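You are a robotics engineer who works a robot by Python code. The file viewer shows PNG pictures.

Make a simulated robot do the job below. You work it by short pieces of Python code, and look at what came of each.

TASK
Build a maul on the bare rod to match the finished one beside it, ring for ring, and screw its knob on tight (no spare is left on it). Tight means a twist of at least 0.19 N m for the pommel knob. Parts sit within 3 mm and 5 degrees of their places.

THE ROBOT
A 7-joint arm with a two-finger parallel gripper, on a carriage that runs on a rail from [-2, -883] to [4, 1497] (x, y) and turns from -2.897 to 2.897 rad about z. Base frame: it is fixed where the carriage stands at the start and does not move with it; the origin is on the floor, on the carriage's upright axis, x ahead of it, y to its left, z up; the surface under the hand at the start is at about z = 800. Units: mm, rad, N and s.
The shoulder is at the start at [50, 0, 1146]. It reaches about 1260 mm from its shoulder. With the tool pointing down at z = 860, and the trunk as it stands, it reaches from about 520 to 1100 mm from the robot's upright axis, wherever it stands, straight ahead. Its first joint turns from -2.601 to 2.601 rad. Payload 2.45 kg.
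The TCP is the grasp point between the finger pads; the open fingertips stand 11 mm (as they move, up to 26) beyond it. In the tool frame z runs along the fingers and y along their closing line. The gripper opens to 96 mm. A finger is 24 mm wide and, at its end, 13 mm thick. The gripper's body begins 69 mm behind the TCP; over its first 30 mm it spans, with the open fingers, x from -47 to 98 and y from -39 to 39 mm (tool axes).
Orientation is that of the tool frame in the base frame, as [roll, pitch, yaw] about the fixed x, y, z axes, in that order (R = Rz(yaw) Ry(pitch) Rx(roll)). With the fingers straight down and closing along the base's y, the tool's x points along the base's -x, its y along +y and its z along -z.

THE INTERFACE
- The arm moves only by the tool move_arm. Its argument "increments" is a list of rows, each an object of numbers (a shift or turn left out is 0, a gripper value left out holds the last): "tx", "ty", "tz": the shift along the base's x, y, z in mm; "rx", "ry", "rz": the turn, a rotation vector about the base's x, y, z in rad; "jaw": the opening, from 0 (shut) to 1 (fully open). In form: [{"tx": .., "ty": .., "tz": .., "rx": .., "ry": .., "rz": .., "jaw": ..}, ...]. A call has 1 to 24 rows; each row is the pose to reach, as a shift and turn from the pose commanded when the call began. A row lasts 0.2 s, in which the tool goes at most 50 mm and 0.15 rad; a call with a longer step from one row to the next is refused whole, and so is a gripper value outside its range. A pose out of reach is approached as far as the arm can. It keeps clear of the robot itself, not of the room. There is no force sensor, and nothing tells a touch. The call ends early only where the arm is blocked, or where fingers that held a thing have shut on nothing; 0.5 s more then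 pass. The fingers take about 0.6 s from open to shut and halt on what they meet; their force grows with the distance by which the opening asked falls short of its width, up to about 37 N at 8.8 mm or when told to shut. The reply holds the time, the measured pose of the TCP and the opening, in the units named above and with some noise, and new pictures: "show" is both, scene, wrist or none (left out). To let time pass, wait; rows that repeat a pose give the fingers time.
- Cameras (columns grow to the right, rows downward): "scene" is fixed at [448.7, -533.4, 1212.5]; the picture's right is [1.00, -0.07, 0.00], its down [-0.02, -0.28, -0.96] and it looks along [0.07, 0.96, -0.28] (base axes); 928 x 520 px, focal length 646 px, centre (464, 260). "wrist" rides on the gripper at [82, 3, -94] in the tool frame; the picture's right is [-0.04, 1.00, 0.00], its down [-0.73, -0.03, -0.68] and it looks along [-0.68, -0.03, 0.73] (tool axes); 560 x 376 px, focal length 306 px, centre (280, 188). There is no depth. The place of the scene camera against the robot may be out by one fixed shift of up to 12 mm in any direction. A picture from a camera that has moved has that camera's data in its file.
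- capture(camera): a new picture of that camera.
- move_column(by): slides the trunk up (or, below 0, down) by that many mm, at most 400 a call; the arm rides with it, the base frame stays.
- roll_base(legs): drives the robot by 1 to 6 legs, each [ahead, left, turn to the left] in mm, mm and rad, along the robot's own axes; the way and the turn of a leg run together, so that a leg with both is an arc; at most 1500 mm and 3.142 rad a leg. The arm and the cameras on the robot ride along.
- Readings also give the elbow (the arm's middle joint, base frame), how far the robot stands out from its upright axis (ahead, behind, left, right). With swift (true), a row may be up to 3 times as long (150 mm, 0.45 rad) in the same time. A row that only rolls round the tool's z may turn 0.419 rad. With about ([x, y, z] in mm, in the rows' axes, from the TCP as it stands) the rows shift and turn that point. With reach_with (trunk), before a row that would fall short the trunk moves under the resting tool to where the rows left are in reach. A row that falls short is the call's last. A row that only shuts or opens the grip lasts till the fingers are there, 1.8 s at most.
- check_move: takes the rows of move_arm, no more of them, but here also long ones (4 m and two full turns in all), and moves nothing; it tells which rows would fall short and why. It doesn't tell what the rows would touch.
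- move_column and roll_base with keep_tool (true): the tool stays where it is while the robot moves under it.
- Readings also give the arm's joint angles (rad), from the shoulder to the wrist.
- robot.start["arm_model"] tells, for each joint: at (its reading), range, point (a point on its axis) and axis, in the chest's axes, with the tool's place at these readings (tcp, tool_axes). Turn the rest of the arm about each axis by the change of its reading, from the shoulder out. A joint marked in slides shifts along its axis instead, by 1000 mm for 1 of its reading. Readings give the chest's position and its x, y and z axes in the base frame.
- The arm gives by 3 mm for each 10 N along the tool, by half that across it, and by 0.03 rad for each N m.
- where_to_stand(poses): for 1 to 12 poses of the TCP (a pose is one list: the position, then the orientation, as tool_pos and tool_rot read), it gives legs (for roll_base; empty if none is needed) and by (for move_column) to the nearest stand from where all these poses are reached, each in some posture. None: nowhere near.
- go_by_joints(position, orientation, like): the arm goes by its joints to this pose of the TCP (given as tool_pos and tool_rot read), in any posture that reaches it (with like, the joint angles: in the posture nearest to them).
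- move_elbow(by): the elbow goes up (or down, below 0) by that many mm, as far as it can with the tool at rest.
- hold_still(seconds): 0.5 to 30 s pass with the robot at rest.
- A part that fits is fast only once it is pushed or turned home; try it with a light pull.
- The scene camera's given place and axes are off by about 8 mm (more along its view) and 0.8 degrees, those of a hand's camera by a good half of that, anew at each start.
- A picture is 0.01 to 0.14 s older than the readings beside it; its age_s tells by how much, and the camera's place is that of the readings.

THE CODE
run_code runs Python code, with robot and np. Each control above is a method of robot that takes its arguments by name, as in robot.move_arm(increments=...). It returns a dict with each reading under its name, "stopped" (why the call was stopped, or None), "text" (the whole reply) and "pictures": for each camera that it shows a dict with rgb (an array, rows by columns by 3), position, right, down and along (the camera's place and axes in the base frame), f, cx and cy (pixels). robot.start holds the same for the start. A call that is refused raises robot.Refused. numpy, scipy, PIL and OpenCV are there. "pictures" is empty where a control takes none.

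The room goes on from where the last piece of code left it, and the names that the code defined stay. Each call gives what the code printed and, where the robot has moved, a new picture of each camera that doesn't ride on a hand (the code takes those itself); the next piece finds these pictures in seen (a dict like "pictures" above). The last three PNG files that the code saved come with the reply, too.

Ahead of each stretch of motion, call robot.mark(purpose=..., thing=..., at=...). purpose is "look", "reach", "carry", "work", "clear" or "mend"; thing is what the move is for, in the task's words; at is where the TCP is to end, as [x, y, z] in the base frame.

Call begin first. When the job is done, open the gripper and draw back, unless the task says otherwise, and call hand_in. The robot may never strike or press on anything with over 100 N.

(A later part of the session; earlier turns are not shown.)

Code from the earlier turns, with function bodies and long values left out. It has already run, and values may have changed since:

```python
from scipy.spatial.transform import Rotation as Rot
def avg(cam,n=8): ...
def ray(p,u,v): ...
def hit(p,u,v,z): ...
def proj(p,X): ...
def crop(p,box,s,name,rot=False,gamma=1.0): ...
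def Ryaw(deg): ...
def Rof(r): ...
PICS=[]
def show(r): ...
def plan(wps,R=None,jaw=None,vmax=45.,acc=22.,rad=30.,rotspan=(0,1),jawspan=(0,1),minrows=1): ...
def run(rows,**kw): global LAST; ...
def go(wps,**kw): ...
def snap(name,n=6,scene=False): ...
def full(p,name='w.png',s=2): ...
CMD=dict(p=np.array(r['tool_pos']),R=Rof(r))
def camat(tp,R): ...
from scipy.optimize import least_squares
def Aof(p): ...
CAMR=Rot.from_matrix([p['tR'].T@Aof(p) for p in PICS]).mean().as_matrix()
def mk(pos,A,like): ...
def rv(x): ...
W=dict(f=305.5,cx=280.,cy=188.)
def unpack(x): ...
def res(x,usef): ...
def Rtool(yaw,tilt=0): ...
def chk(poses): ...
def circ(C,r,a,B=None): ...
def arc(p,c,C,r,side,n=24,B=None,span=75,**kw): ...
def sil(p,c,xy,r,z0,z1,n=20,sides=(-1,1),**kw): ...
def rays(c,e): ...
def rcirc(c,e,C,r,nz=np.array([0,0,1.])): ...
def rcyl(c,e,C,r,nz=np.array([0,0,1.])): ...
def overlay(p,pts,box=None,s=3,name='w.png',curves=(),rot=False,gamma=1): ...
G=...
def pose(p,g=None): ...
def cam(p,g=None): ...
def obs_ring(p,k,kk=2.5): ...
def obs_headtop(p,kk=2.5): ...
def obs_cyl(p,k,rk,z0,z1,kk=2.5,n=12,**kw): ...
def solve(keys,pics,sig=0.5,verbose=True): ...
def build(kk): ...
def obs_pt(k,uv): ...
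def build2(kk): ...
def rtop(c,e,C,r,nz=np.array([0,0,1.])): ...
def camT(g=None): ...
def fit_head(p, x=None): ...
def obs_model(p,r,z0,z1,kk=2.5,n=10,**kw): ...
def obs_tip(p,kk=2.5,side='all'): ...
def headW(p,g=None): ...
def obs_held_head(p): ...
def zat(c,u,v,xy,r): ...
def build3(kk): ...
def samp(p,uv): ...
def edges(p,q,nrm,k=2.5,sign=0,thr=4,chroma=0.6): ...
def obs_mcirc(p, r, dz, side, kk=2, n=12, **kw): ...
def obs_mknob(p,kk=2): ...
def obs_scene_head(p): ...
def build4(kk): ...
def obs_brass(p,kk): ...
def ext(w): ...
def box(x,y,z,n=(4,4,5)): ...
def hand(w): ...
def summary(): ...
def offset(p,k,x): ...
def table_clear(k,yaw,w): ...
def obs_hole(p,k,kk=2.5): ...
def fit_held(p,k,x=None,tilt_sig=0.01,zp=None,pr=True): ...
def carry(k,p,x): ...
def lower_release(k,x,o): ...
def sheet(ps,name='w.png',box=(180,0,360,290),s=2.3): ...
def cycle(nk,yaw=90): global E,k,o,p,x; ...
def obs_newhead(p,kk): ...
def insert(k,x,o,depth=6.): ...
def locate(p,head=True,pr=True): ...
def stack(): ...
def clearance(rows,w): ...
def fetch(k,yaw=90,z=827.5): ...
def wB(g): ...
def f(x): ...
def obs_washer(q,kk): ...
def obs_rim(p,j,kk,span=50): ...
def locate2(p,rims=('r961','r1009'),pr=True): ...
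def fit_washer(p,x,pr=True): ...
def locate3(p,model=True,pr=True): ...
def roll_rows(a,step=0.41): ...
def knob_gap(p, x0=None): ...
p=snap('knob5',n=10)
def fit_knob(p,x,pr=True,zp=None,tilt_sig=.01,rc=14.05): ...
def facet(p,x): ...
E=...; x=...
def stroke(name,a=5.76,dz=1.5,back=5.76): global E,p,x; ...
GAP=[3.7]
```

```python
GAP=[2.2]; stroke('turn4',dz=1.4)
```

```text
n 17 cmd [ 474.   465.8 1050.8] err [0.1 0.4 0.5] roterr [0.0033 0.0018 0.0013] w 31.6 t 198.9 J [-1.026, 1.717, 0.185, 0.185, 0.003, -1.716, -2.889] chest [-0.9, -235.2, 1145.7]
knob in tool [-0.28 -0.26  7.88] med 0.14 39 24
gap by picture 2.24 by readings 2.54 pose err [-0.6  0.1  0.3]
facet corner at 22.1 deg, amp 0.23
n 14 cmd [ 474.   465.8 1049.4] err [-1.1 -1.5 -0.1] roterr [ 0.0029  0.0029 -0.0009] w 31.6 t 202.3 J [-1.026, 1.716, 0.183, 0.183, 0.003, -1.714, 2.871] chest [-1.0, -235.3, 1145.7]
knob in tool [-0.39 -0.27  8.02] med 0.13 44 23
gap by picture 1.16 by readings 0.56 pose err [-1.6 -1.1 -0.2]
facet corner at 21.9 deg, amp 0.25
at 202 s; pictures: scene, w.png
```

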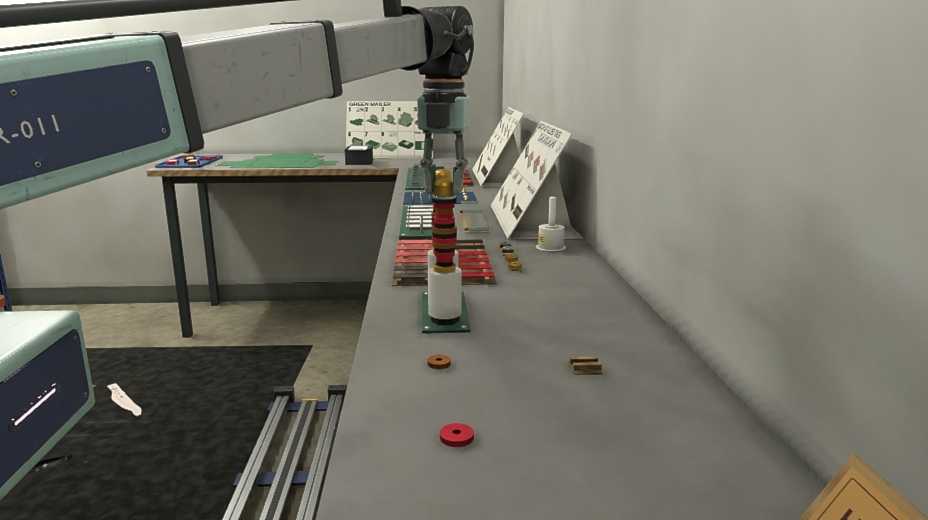

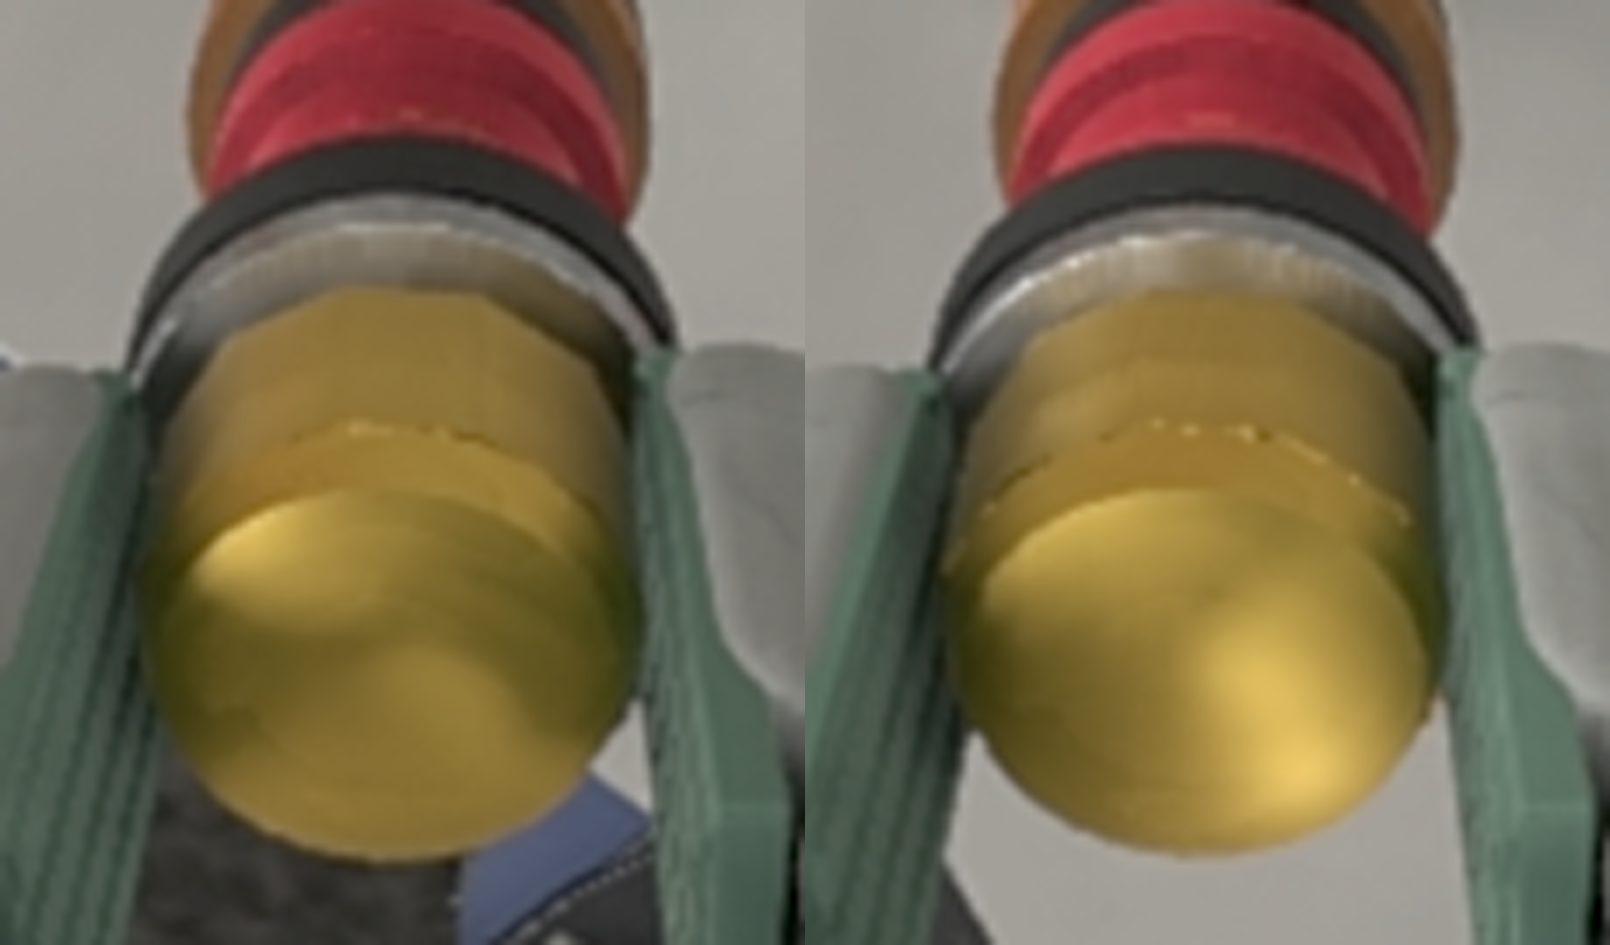

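```python
robot.mark(purpose='work',thing='pommel knob',at=[473.1,465.9,1048.4])
rows=[dict(jaw=44/96)]+roll_rows(5.76,.415); rows+=[dict(rows[-1]),dict(rows[-1],jaw=25.5/96)]; run(rows)
p=snap('turn5a',n=8); x,E=knob_gap(p,np.array([0,-.2,7.9])); facet(p,x); x0=p['cR'].T@x[:3]; PA=p
def lag(p): return Rot.from_matrix(pose(p)[1]@p['cR'].T).as_rotvec()[2]
def turn(deg,name,dz=None):
    global p,x,E
    rows=roll_rows(-np.radians(deg),.36); dz=deg/360*1.5 if dz is None else dz
    run([dict(r,tz=-dz*(i+1)/len(rows)) for i,r in enumerate(rows)])
    p=snap(name,n=8); x,E=knob_gap(p,x0); facet(p,x); print('LAG',round(lag(p),4),'-> Nm',round(lag(p)/.03,2)); return lag(p)
tot=0
for i,dg in enumerate((160,50,50,50)):
    l=turn(dg,'turn5_%d'%i); tot+=dg
    if l>0.007: break
print(tot); sheet([PA,p],box=(210,65,325,200),s=7)
```

```text
n 17 cmd [ 474.   465.8 1049.4] err [-1.3 -1.8 -0.6] roterr [-0.0011 -0.0011  0.0013] w 30.8 t 207.0 J [-1.028, 1.716, 0.183, 0.183, -0.002, -1.716, -2.887] chest [-0.9, -235.1, 1145.7]
knob in tool [ 0.39 -0.12  7.42] med 0.13 35 24
gap by picture 0.91 by readings 1.1 pose err [-1.5 -1.5 -0.2]
facet corner at 21.7 deg, amp 0.24
n 8 cmd [ 474.   465.8 1048.7] err [-0.5 -0.2  0.6] roterr [ 0.0043 -0.0003  0.0108] w 30.8 t 209.2 J [-1.026, 1.716, 0.183, 0.183, 0.003, -1.71, -0.105] chest [-0.9, -235.1, 1145.7]
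knob in tool [ 0.43 -0.16  7.29] med 0.1 51 23
gap by picture 1.81 by readings 0.52 pose err [-1.5  0.1 -0.3]
facet corner at 22.1 deg, amp 0.22
LAG 0.0103 -> Nm 0.34
160
at 209 s; pictures: scene, w.png
```

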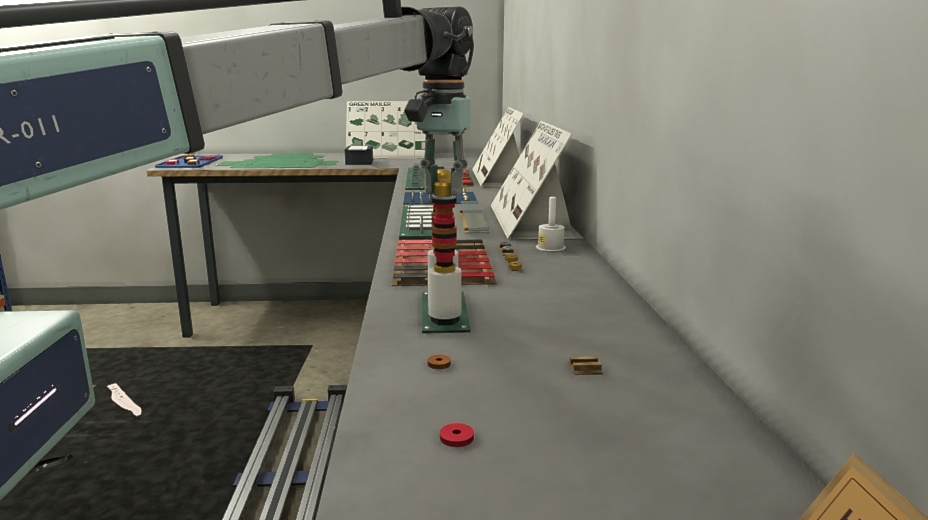

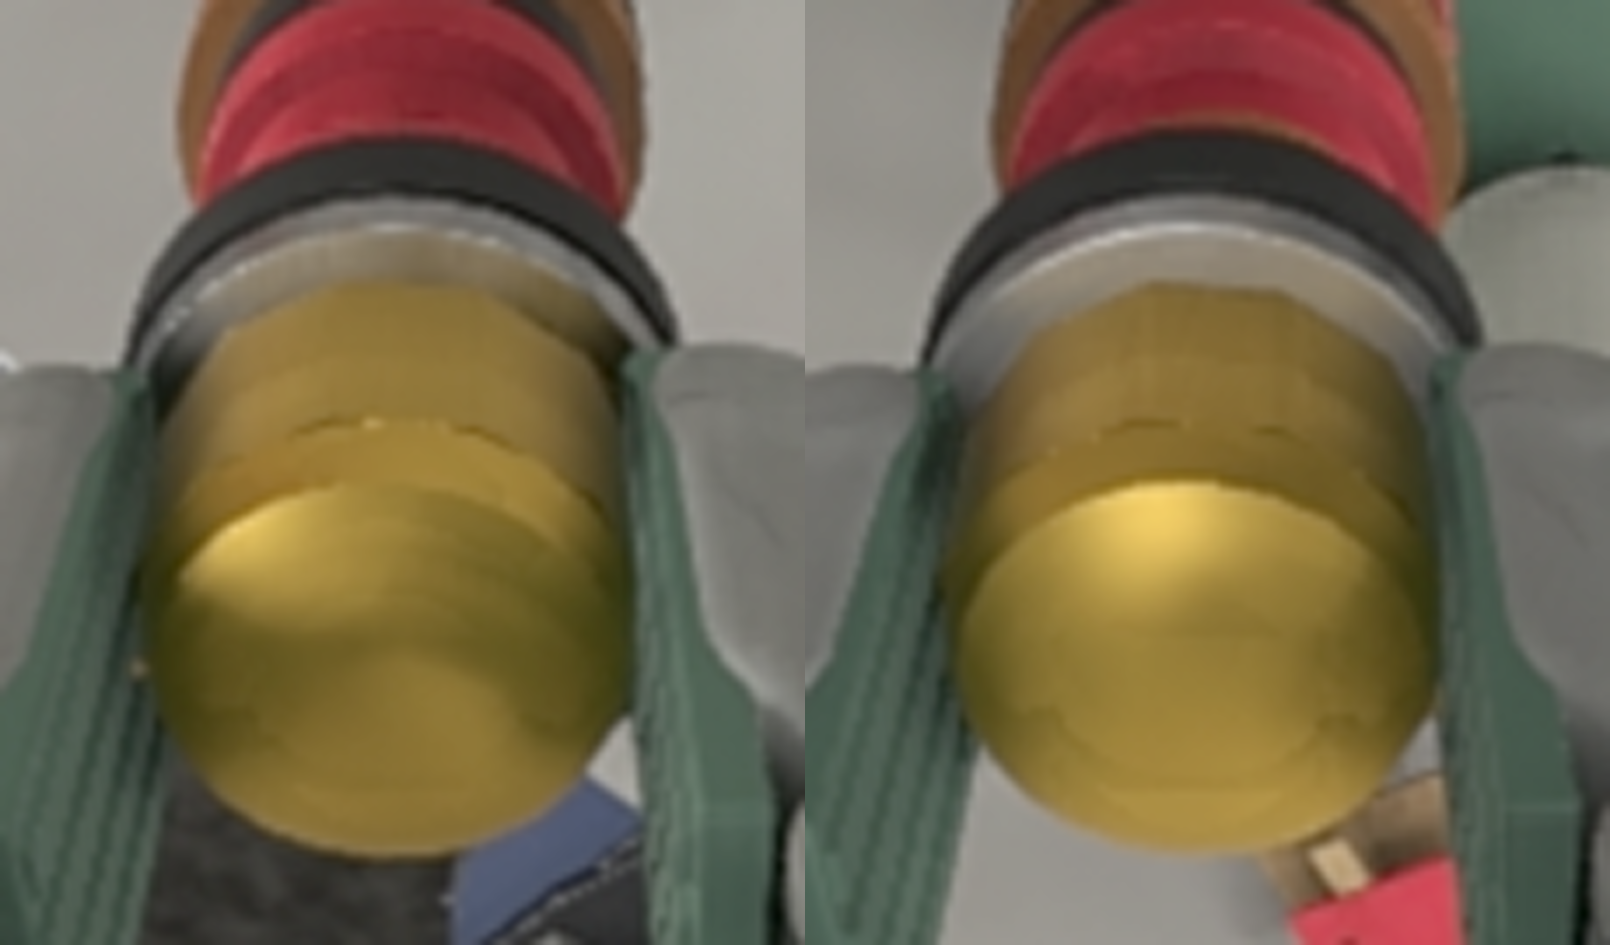

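```python
l=turn(40,'turn5_1'); sheet(PICS[-2:],box=(210,65,325,200),s=7)
```

```text
n 2 cmd [ 474.   465.8 1048.5] err [-2.2 -0.4 -0.3] roterr [ 0.004  -0.0026  0.0059] w 31.6 t 210.2 J [-1.028, 1.716, 0.183, 0.183, -0.002, -1.71, 0.599] chest [-0.9, -235.2, 1145.7]
knob in tool [-1.23 -0.15  7.36] med 0.12 50 23
gap by picture 2.01 by readings 0.66 pose err [-2.2  0.1  0.1]
facet corner at 23.9 deg, amp 0.24
LAG 0.0054 -> Nm 0.18
at 210 s; pictures: scene, w.png
```

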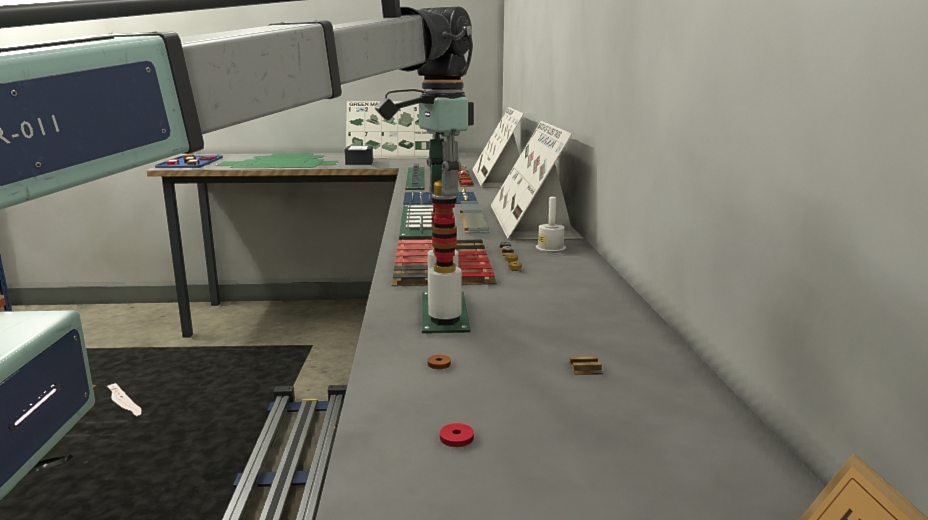

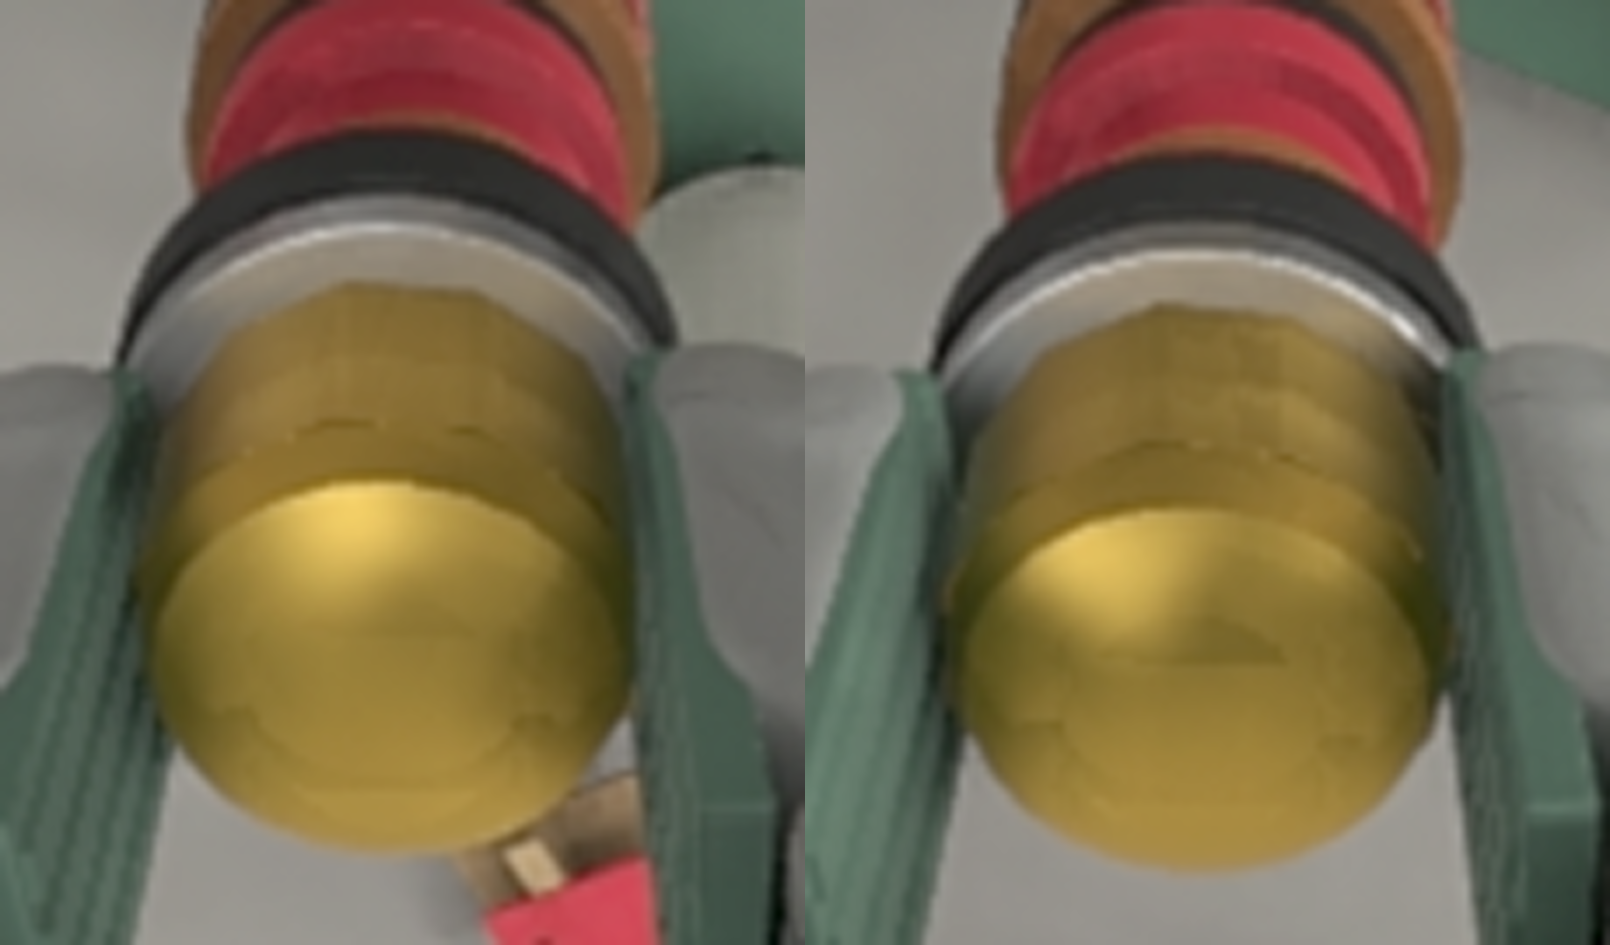

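```python
x0=p['cR'].T@x[:3]
run([dict(jaw=20/96)]+[dict(rz=-np.radians(a)) for a in(5,10,15,20)])
p=snap('turn5_2',n=10); x,E=knob_gap(p,x0); facet(p,x); print('LAG',round(lag(p),4),round(lag(p)/.03,2)); sheet(PICS[-2:],box=(210,65,325,200),s=7)
print('free yaw errors',np.round([lag(q) for q in PICS[:-3]],3))
```

```text
n 5 cmd [ 474.   465.8 1048.5] err [-1.9 -0.2 -0.3] roterr [-0.0002 -0.004   0.023 ] w 29.9 t 212.0 J [-1.028, 1.716, 0.183, 0.183, -0.003, -1.712, 0.934] chest [-0.9, -235.1, 1145.7]
knob in tool [-1.03 -0.22  7.5 ] med 0.11 49 22
gap by picture 2.01 by readings 0.35 pose err [-1.9  0.1 -0.1]
facet corner at 3.8 deg, amp 0.2
LAG 0.0224 0.75
free yaw errors [ 0.002  0.     0.003  0.003  0.003  0.003  0.004  0.004  0.005 -0.004
 -0.004 -0.003 -0.003  0.003  0.004  0.004  0.005  0.004  0.004  0.005
  0.005  0.005  0.005  0.005  0.005 -0.001  0.004  0.005  0.006  0.006
  0.005  0.004  0.005 -0.004  0.005  0.004  0.006  0.006  0.005  0.005
  0.006  0.004  0.005  0.006  0.005 -0.004  0.004  0.004  0.006  0.005
  0.005  0.005  0.004 -0.003 -0.005 -0.003  0.005 -0.003 -0.003 -0.003
 -0.003  0.003  0.003  0.002  0.003  0.002  0.003  0.002  0.003 -0.001
  0.005  0.005  0.003  0.    -0.    -0.004 -0.005 -0.003  0.004  0.
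 -0.001  0.001 -0.001  0.002 -0.001  0.001]
at 212 s; pictures: scene, w.png
```

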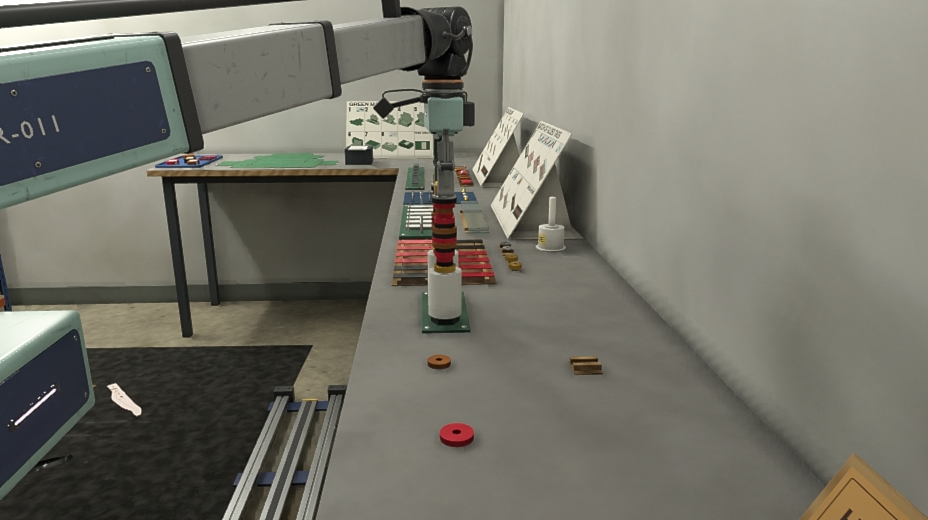

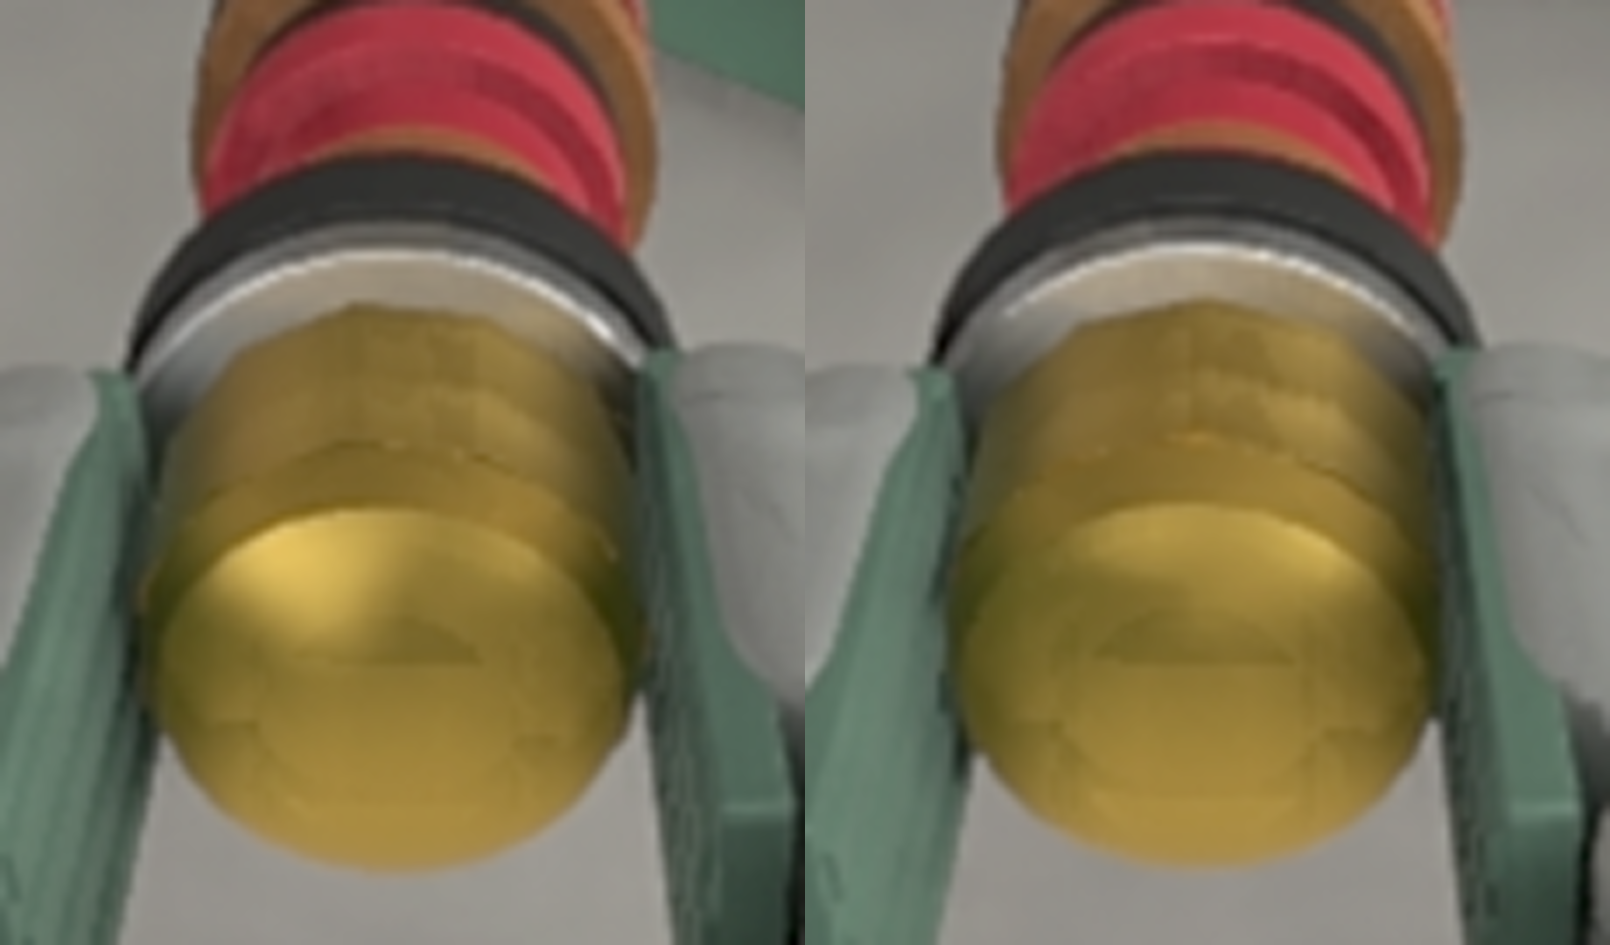

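```python
robot.mark(purpose='clear',thing='pommel knob',at=[410,440,1130])
rows=[dict(jaw=54/96)]+plan([CMD['p']+[0,0,45],[410,440,1130]],rad=20,acc=16); run(rows)
p=snap('end',n=12,scene=True); full(p,s=3); crop(p['scene'],(405,155,485,335),6,'a.png',gamma=.8)
c=cam(p)
for nm,xy in(('new',G['rod']),('model',G['model'])):
    for z,r,side,sg in((1040.7,14.05,'all',0),(1009,19.9,'near',0)):
        q=np.r_[xy,z]
        for kk in(2.5,1.5):
            e=arc(p,c,q,r,side,40,k=kk,sign=sg); q=np.r_[xy,least_squares(lambda h:rcirc(c,e,np.r_[xy,h],r),[z],loss='cauchy',f_scale=.3).x]
        print(nm,z,q.round(2))
```

```text
n 6 cmd [ 410.  440. 1130.] err [ 0.1 -1.1 -0.8] roterr [ 0.001  -0.0059  0.002 ] w 53.6 t 214.0 J [-1.082, 1.826, 0.166, 0.166, -0.003, -1.824, 1.005] chest [-0.9, -235.1, 1145.7]
new 1040.7 [ 473.11  465.87 1041.97]
new 1009 [ 473.11  465.87 1009.34]
model 1040.7 [ 472.77  576.37 1041.84]
model 1009 [ 472.77  576.37 1010.19]
at 214 s; pictures: scene, w.png, a.png
```

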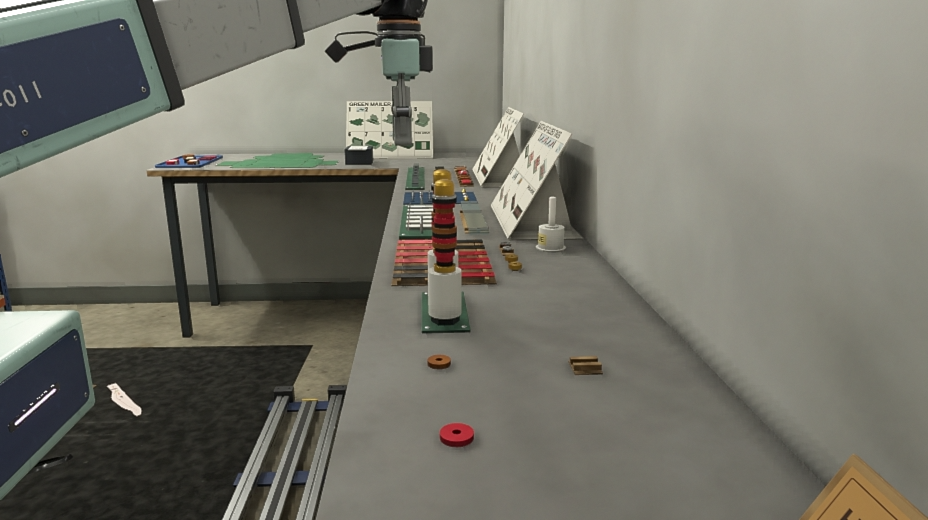

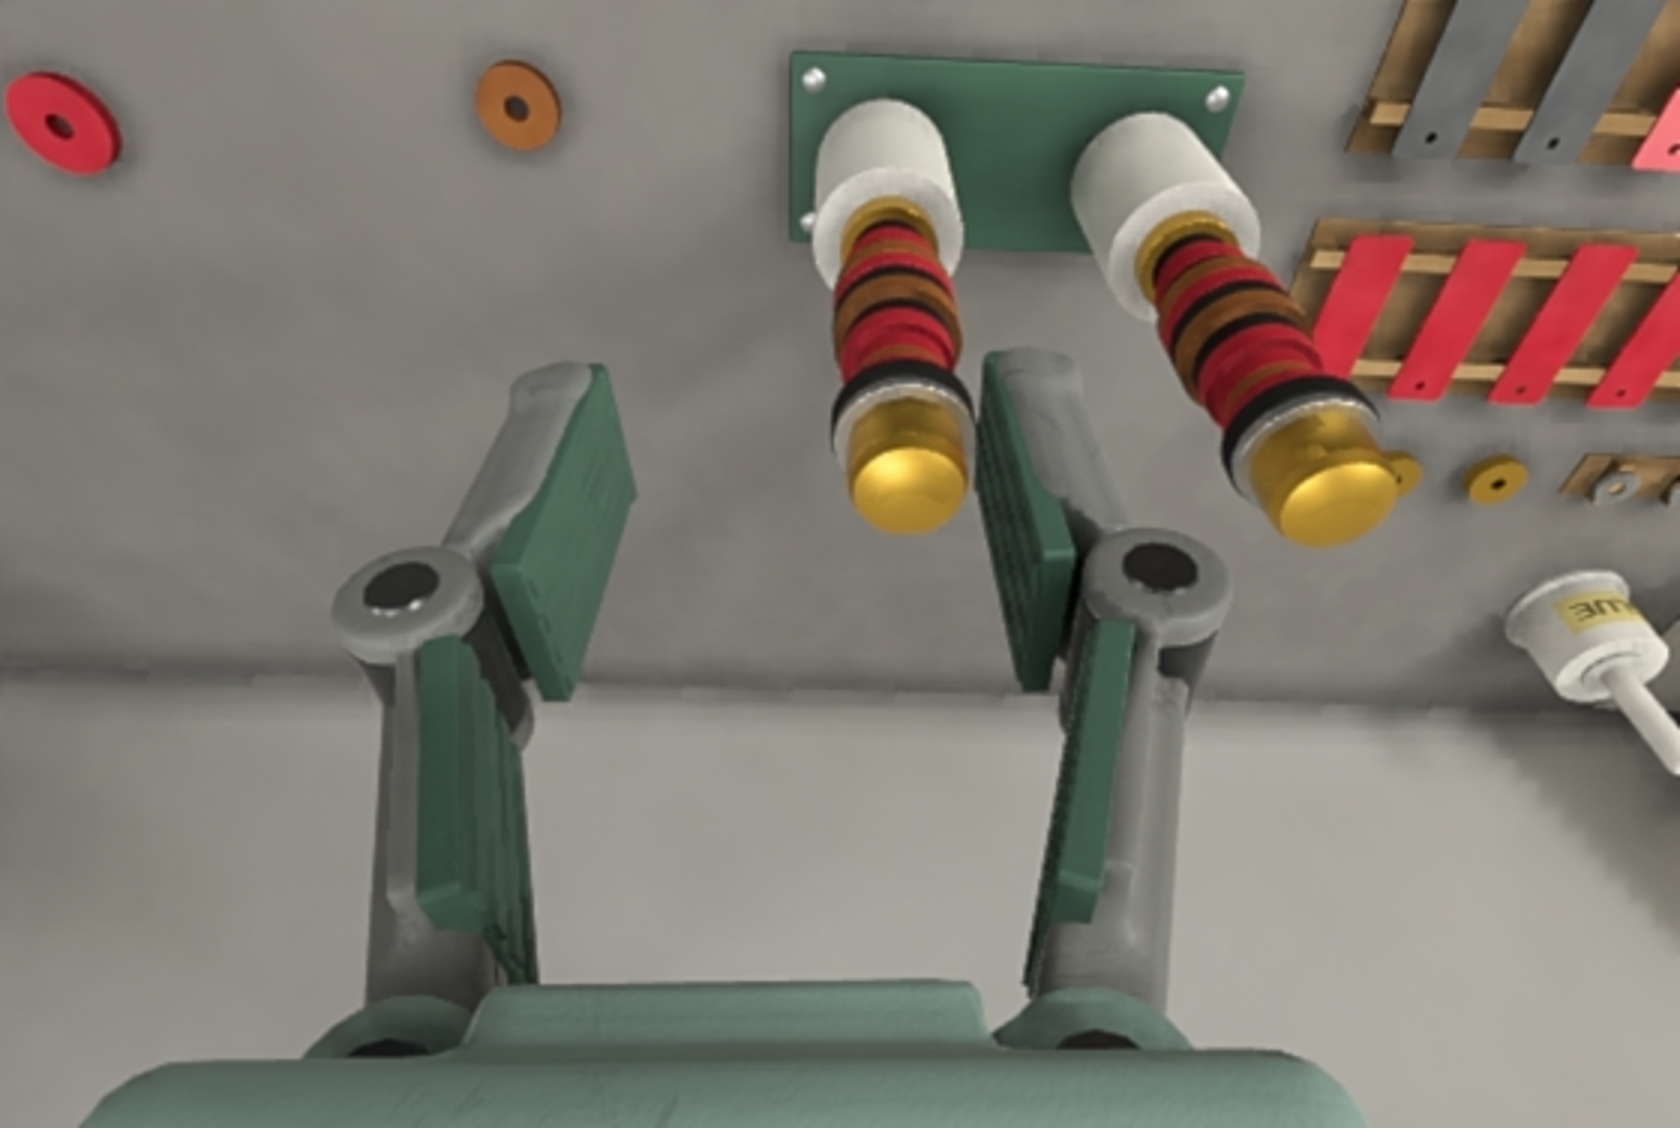

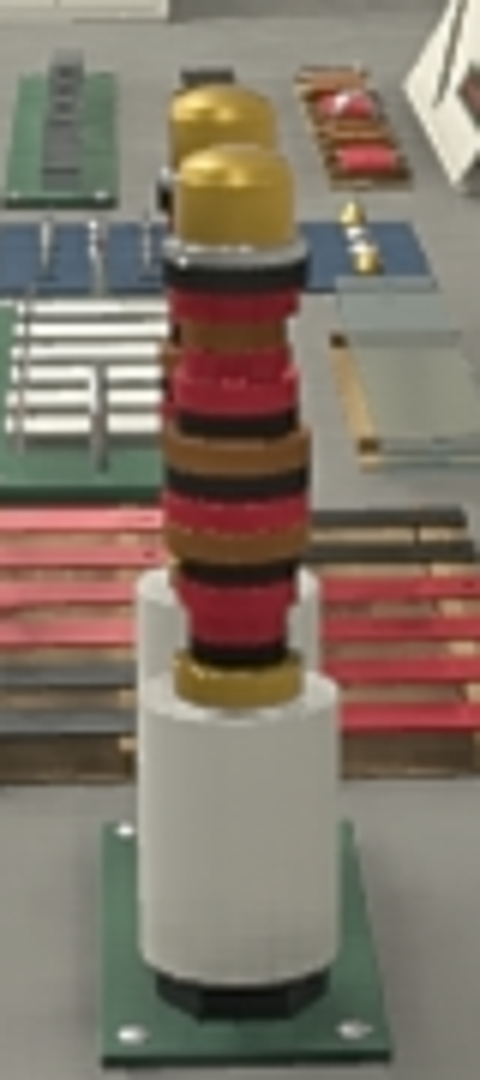

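Request:
hand_in()

```text
Handed in.
```

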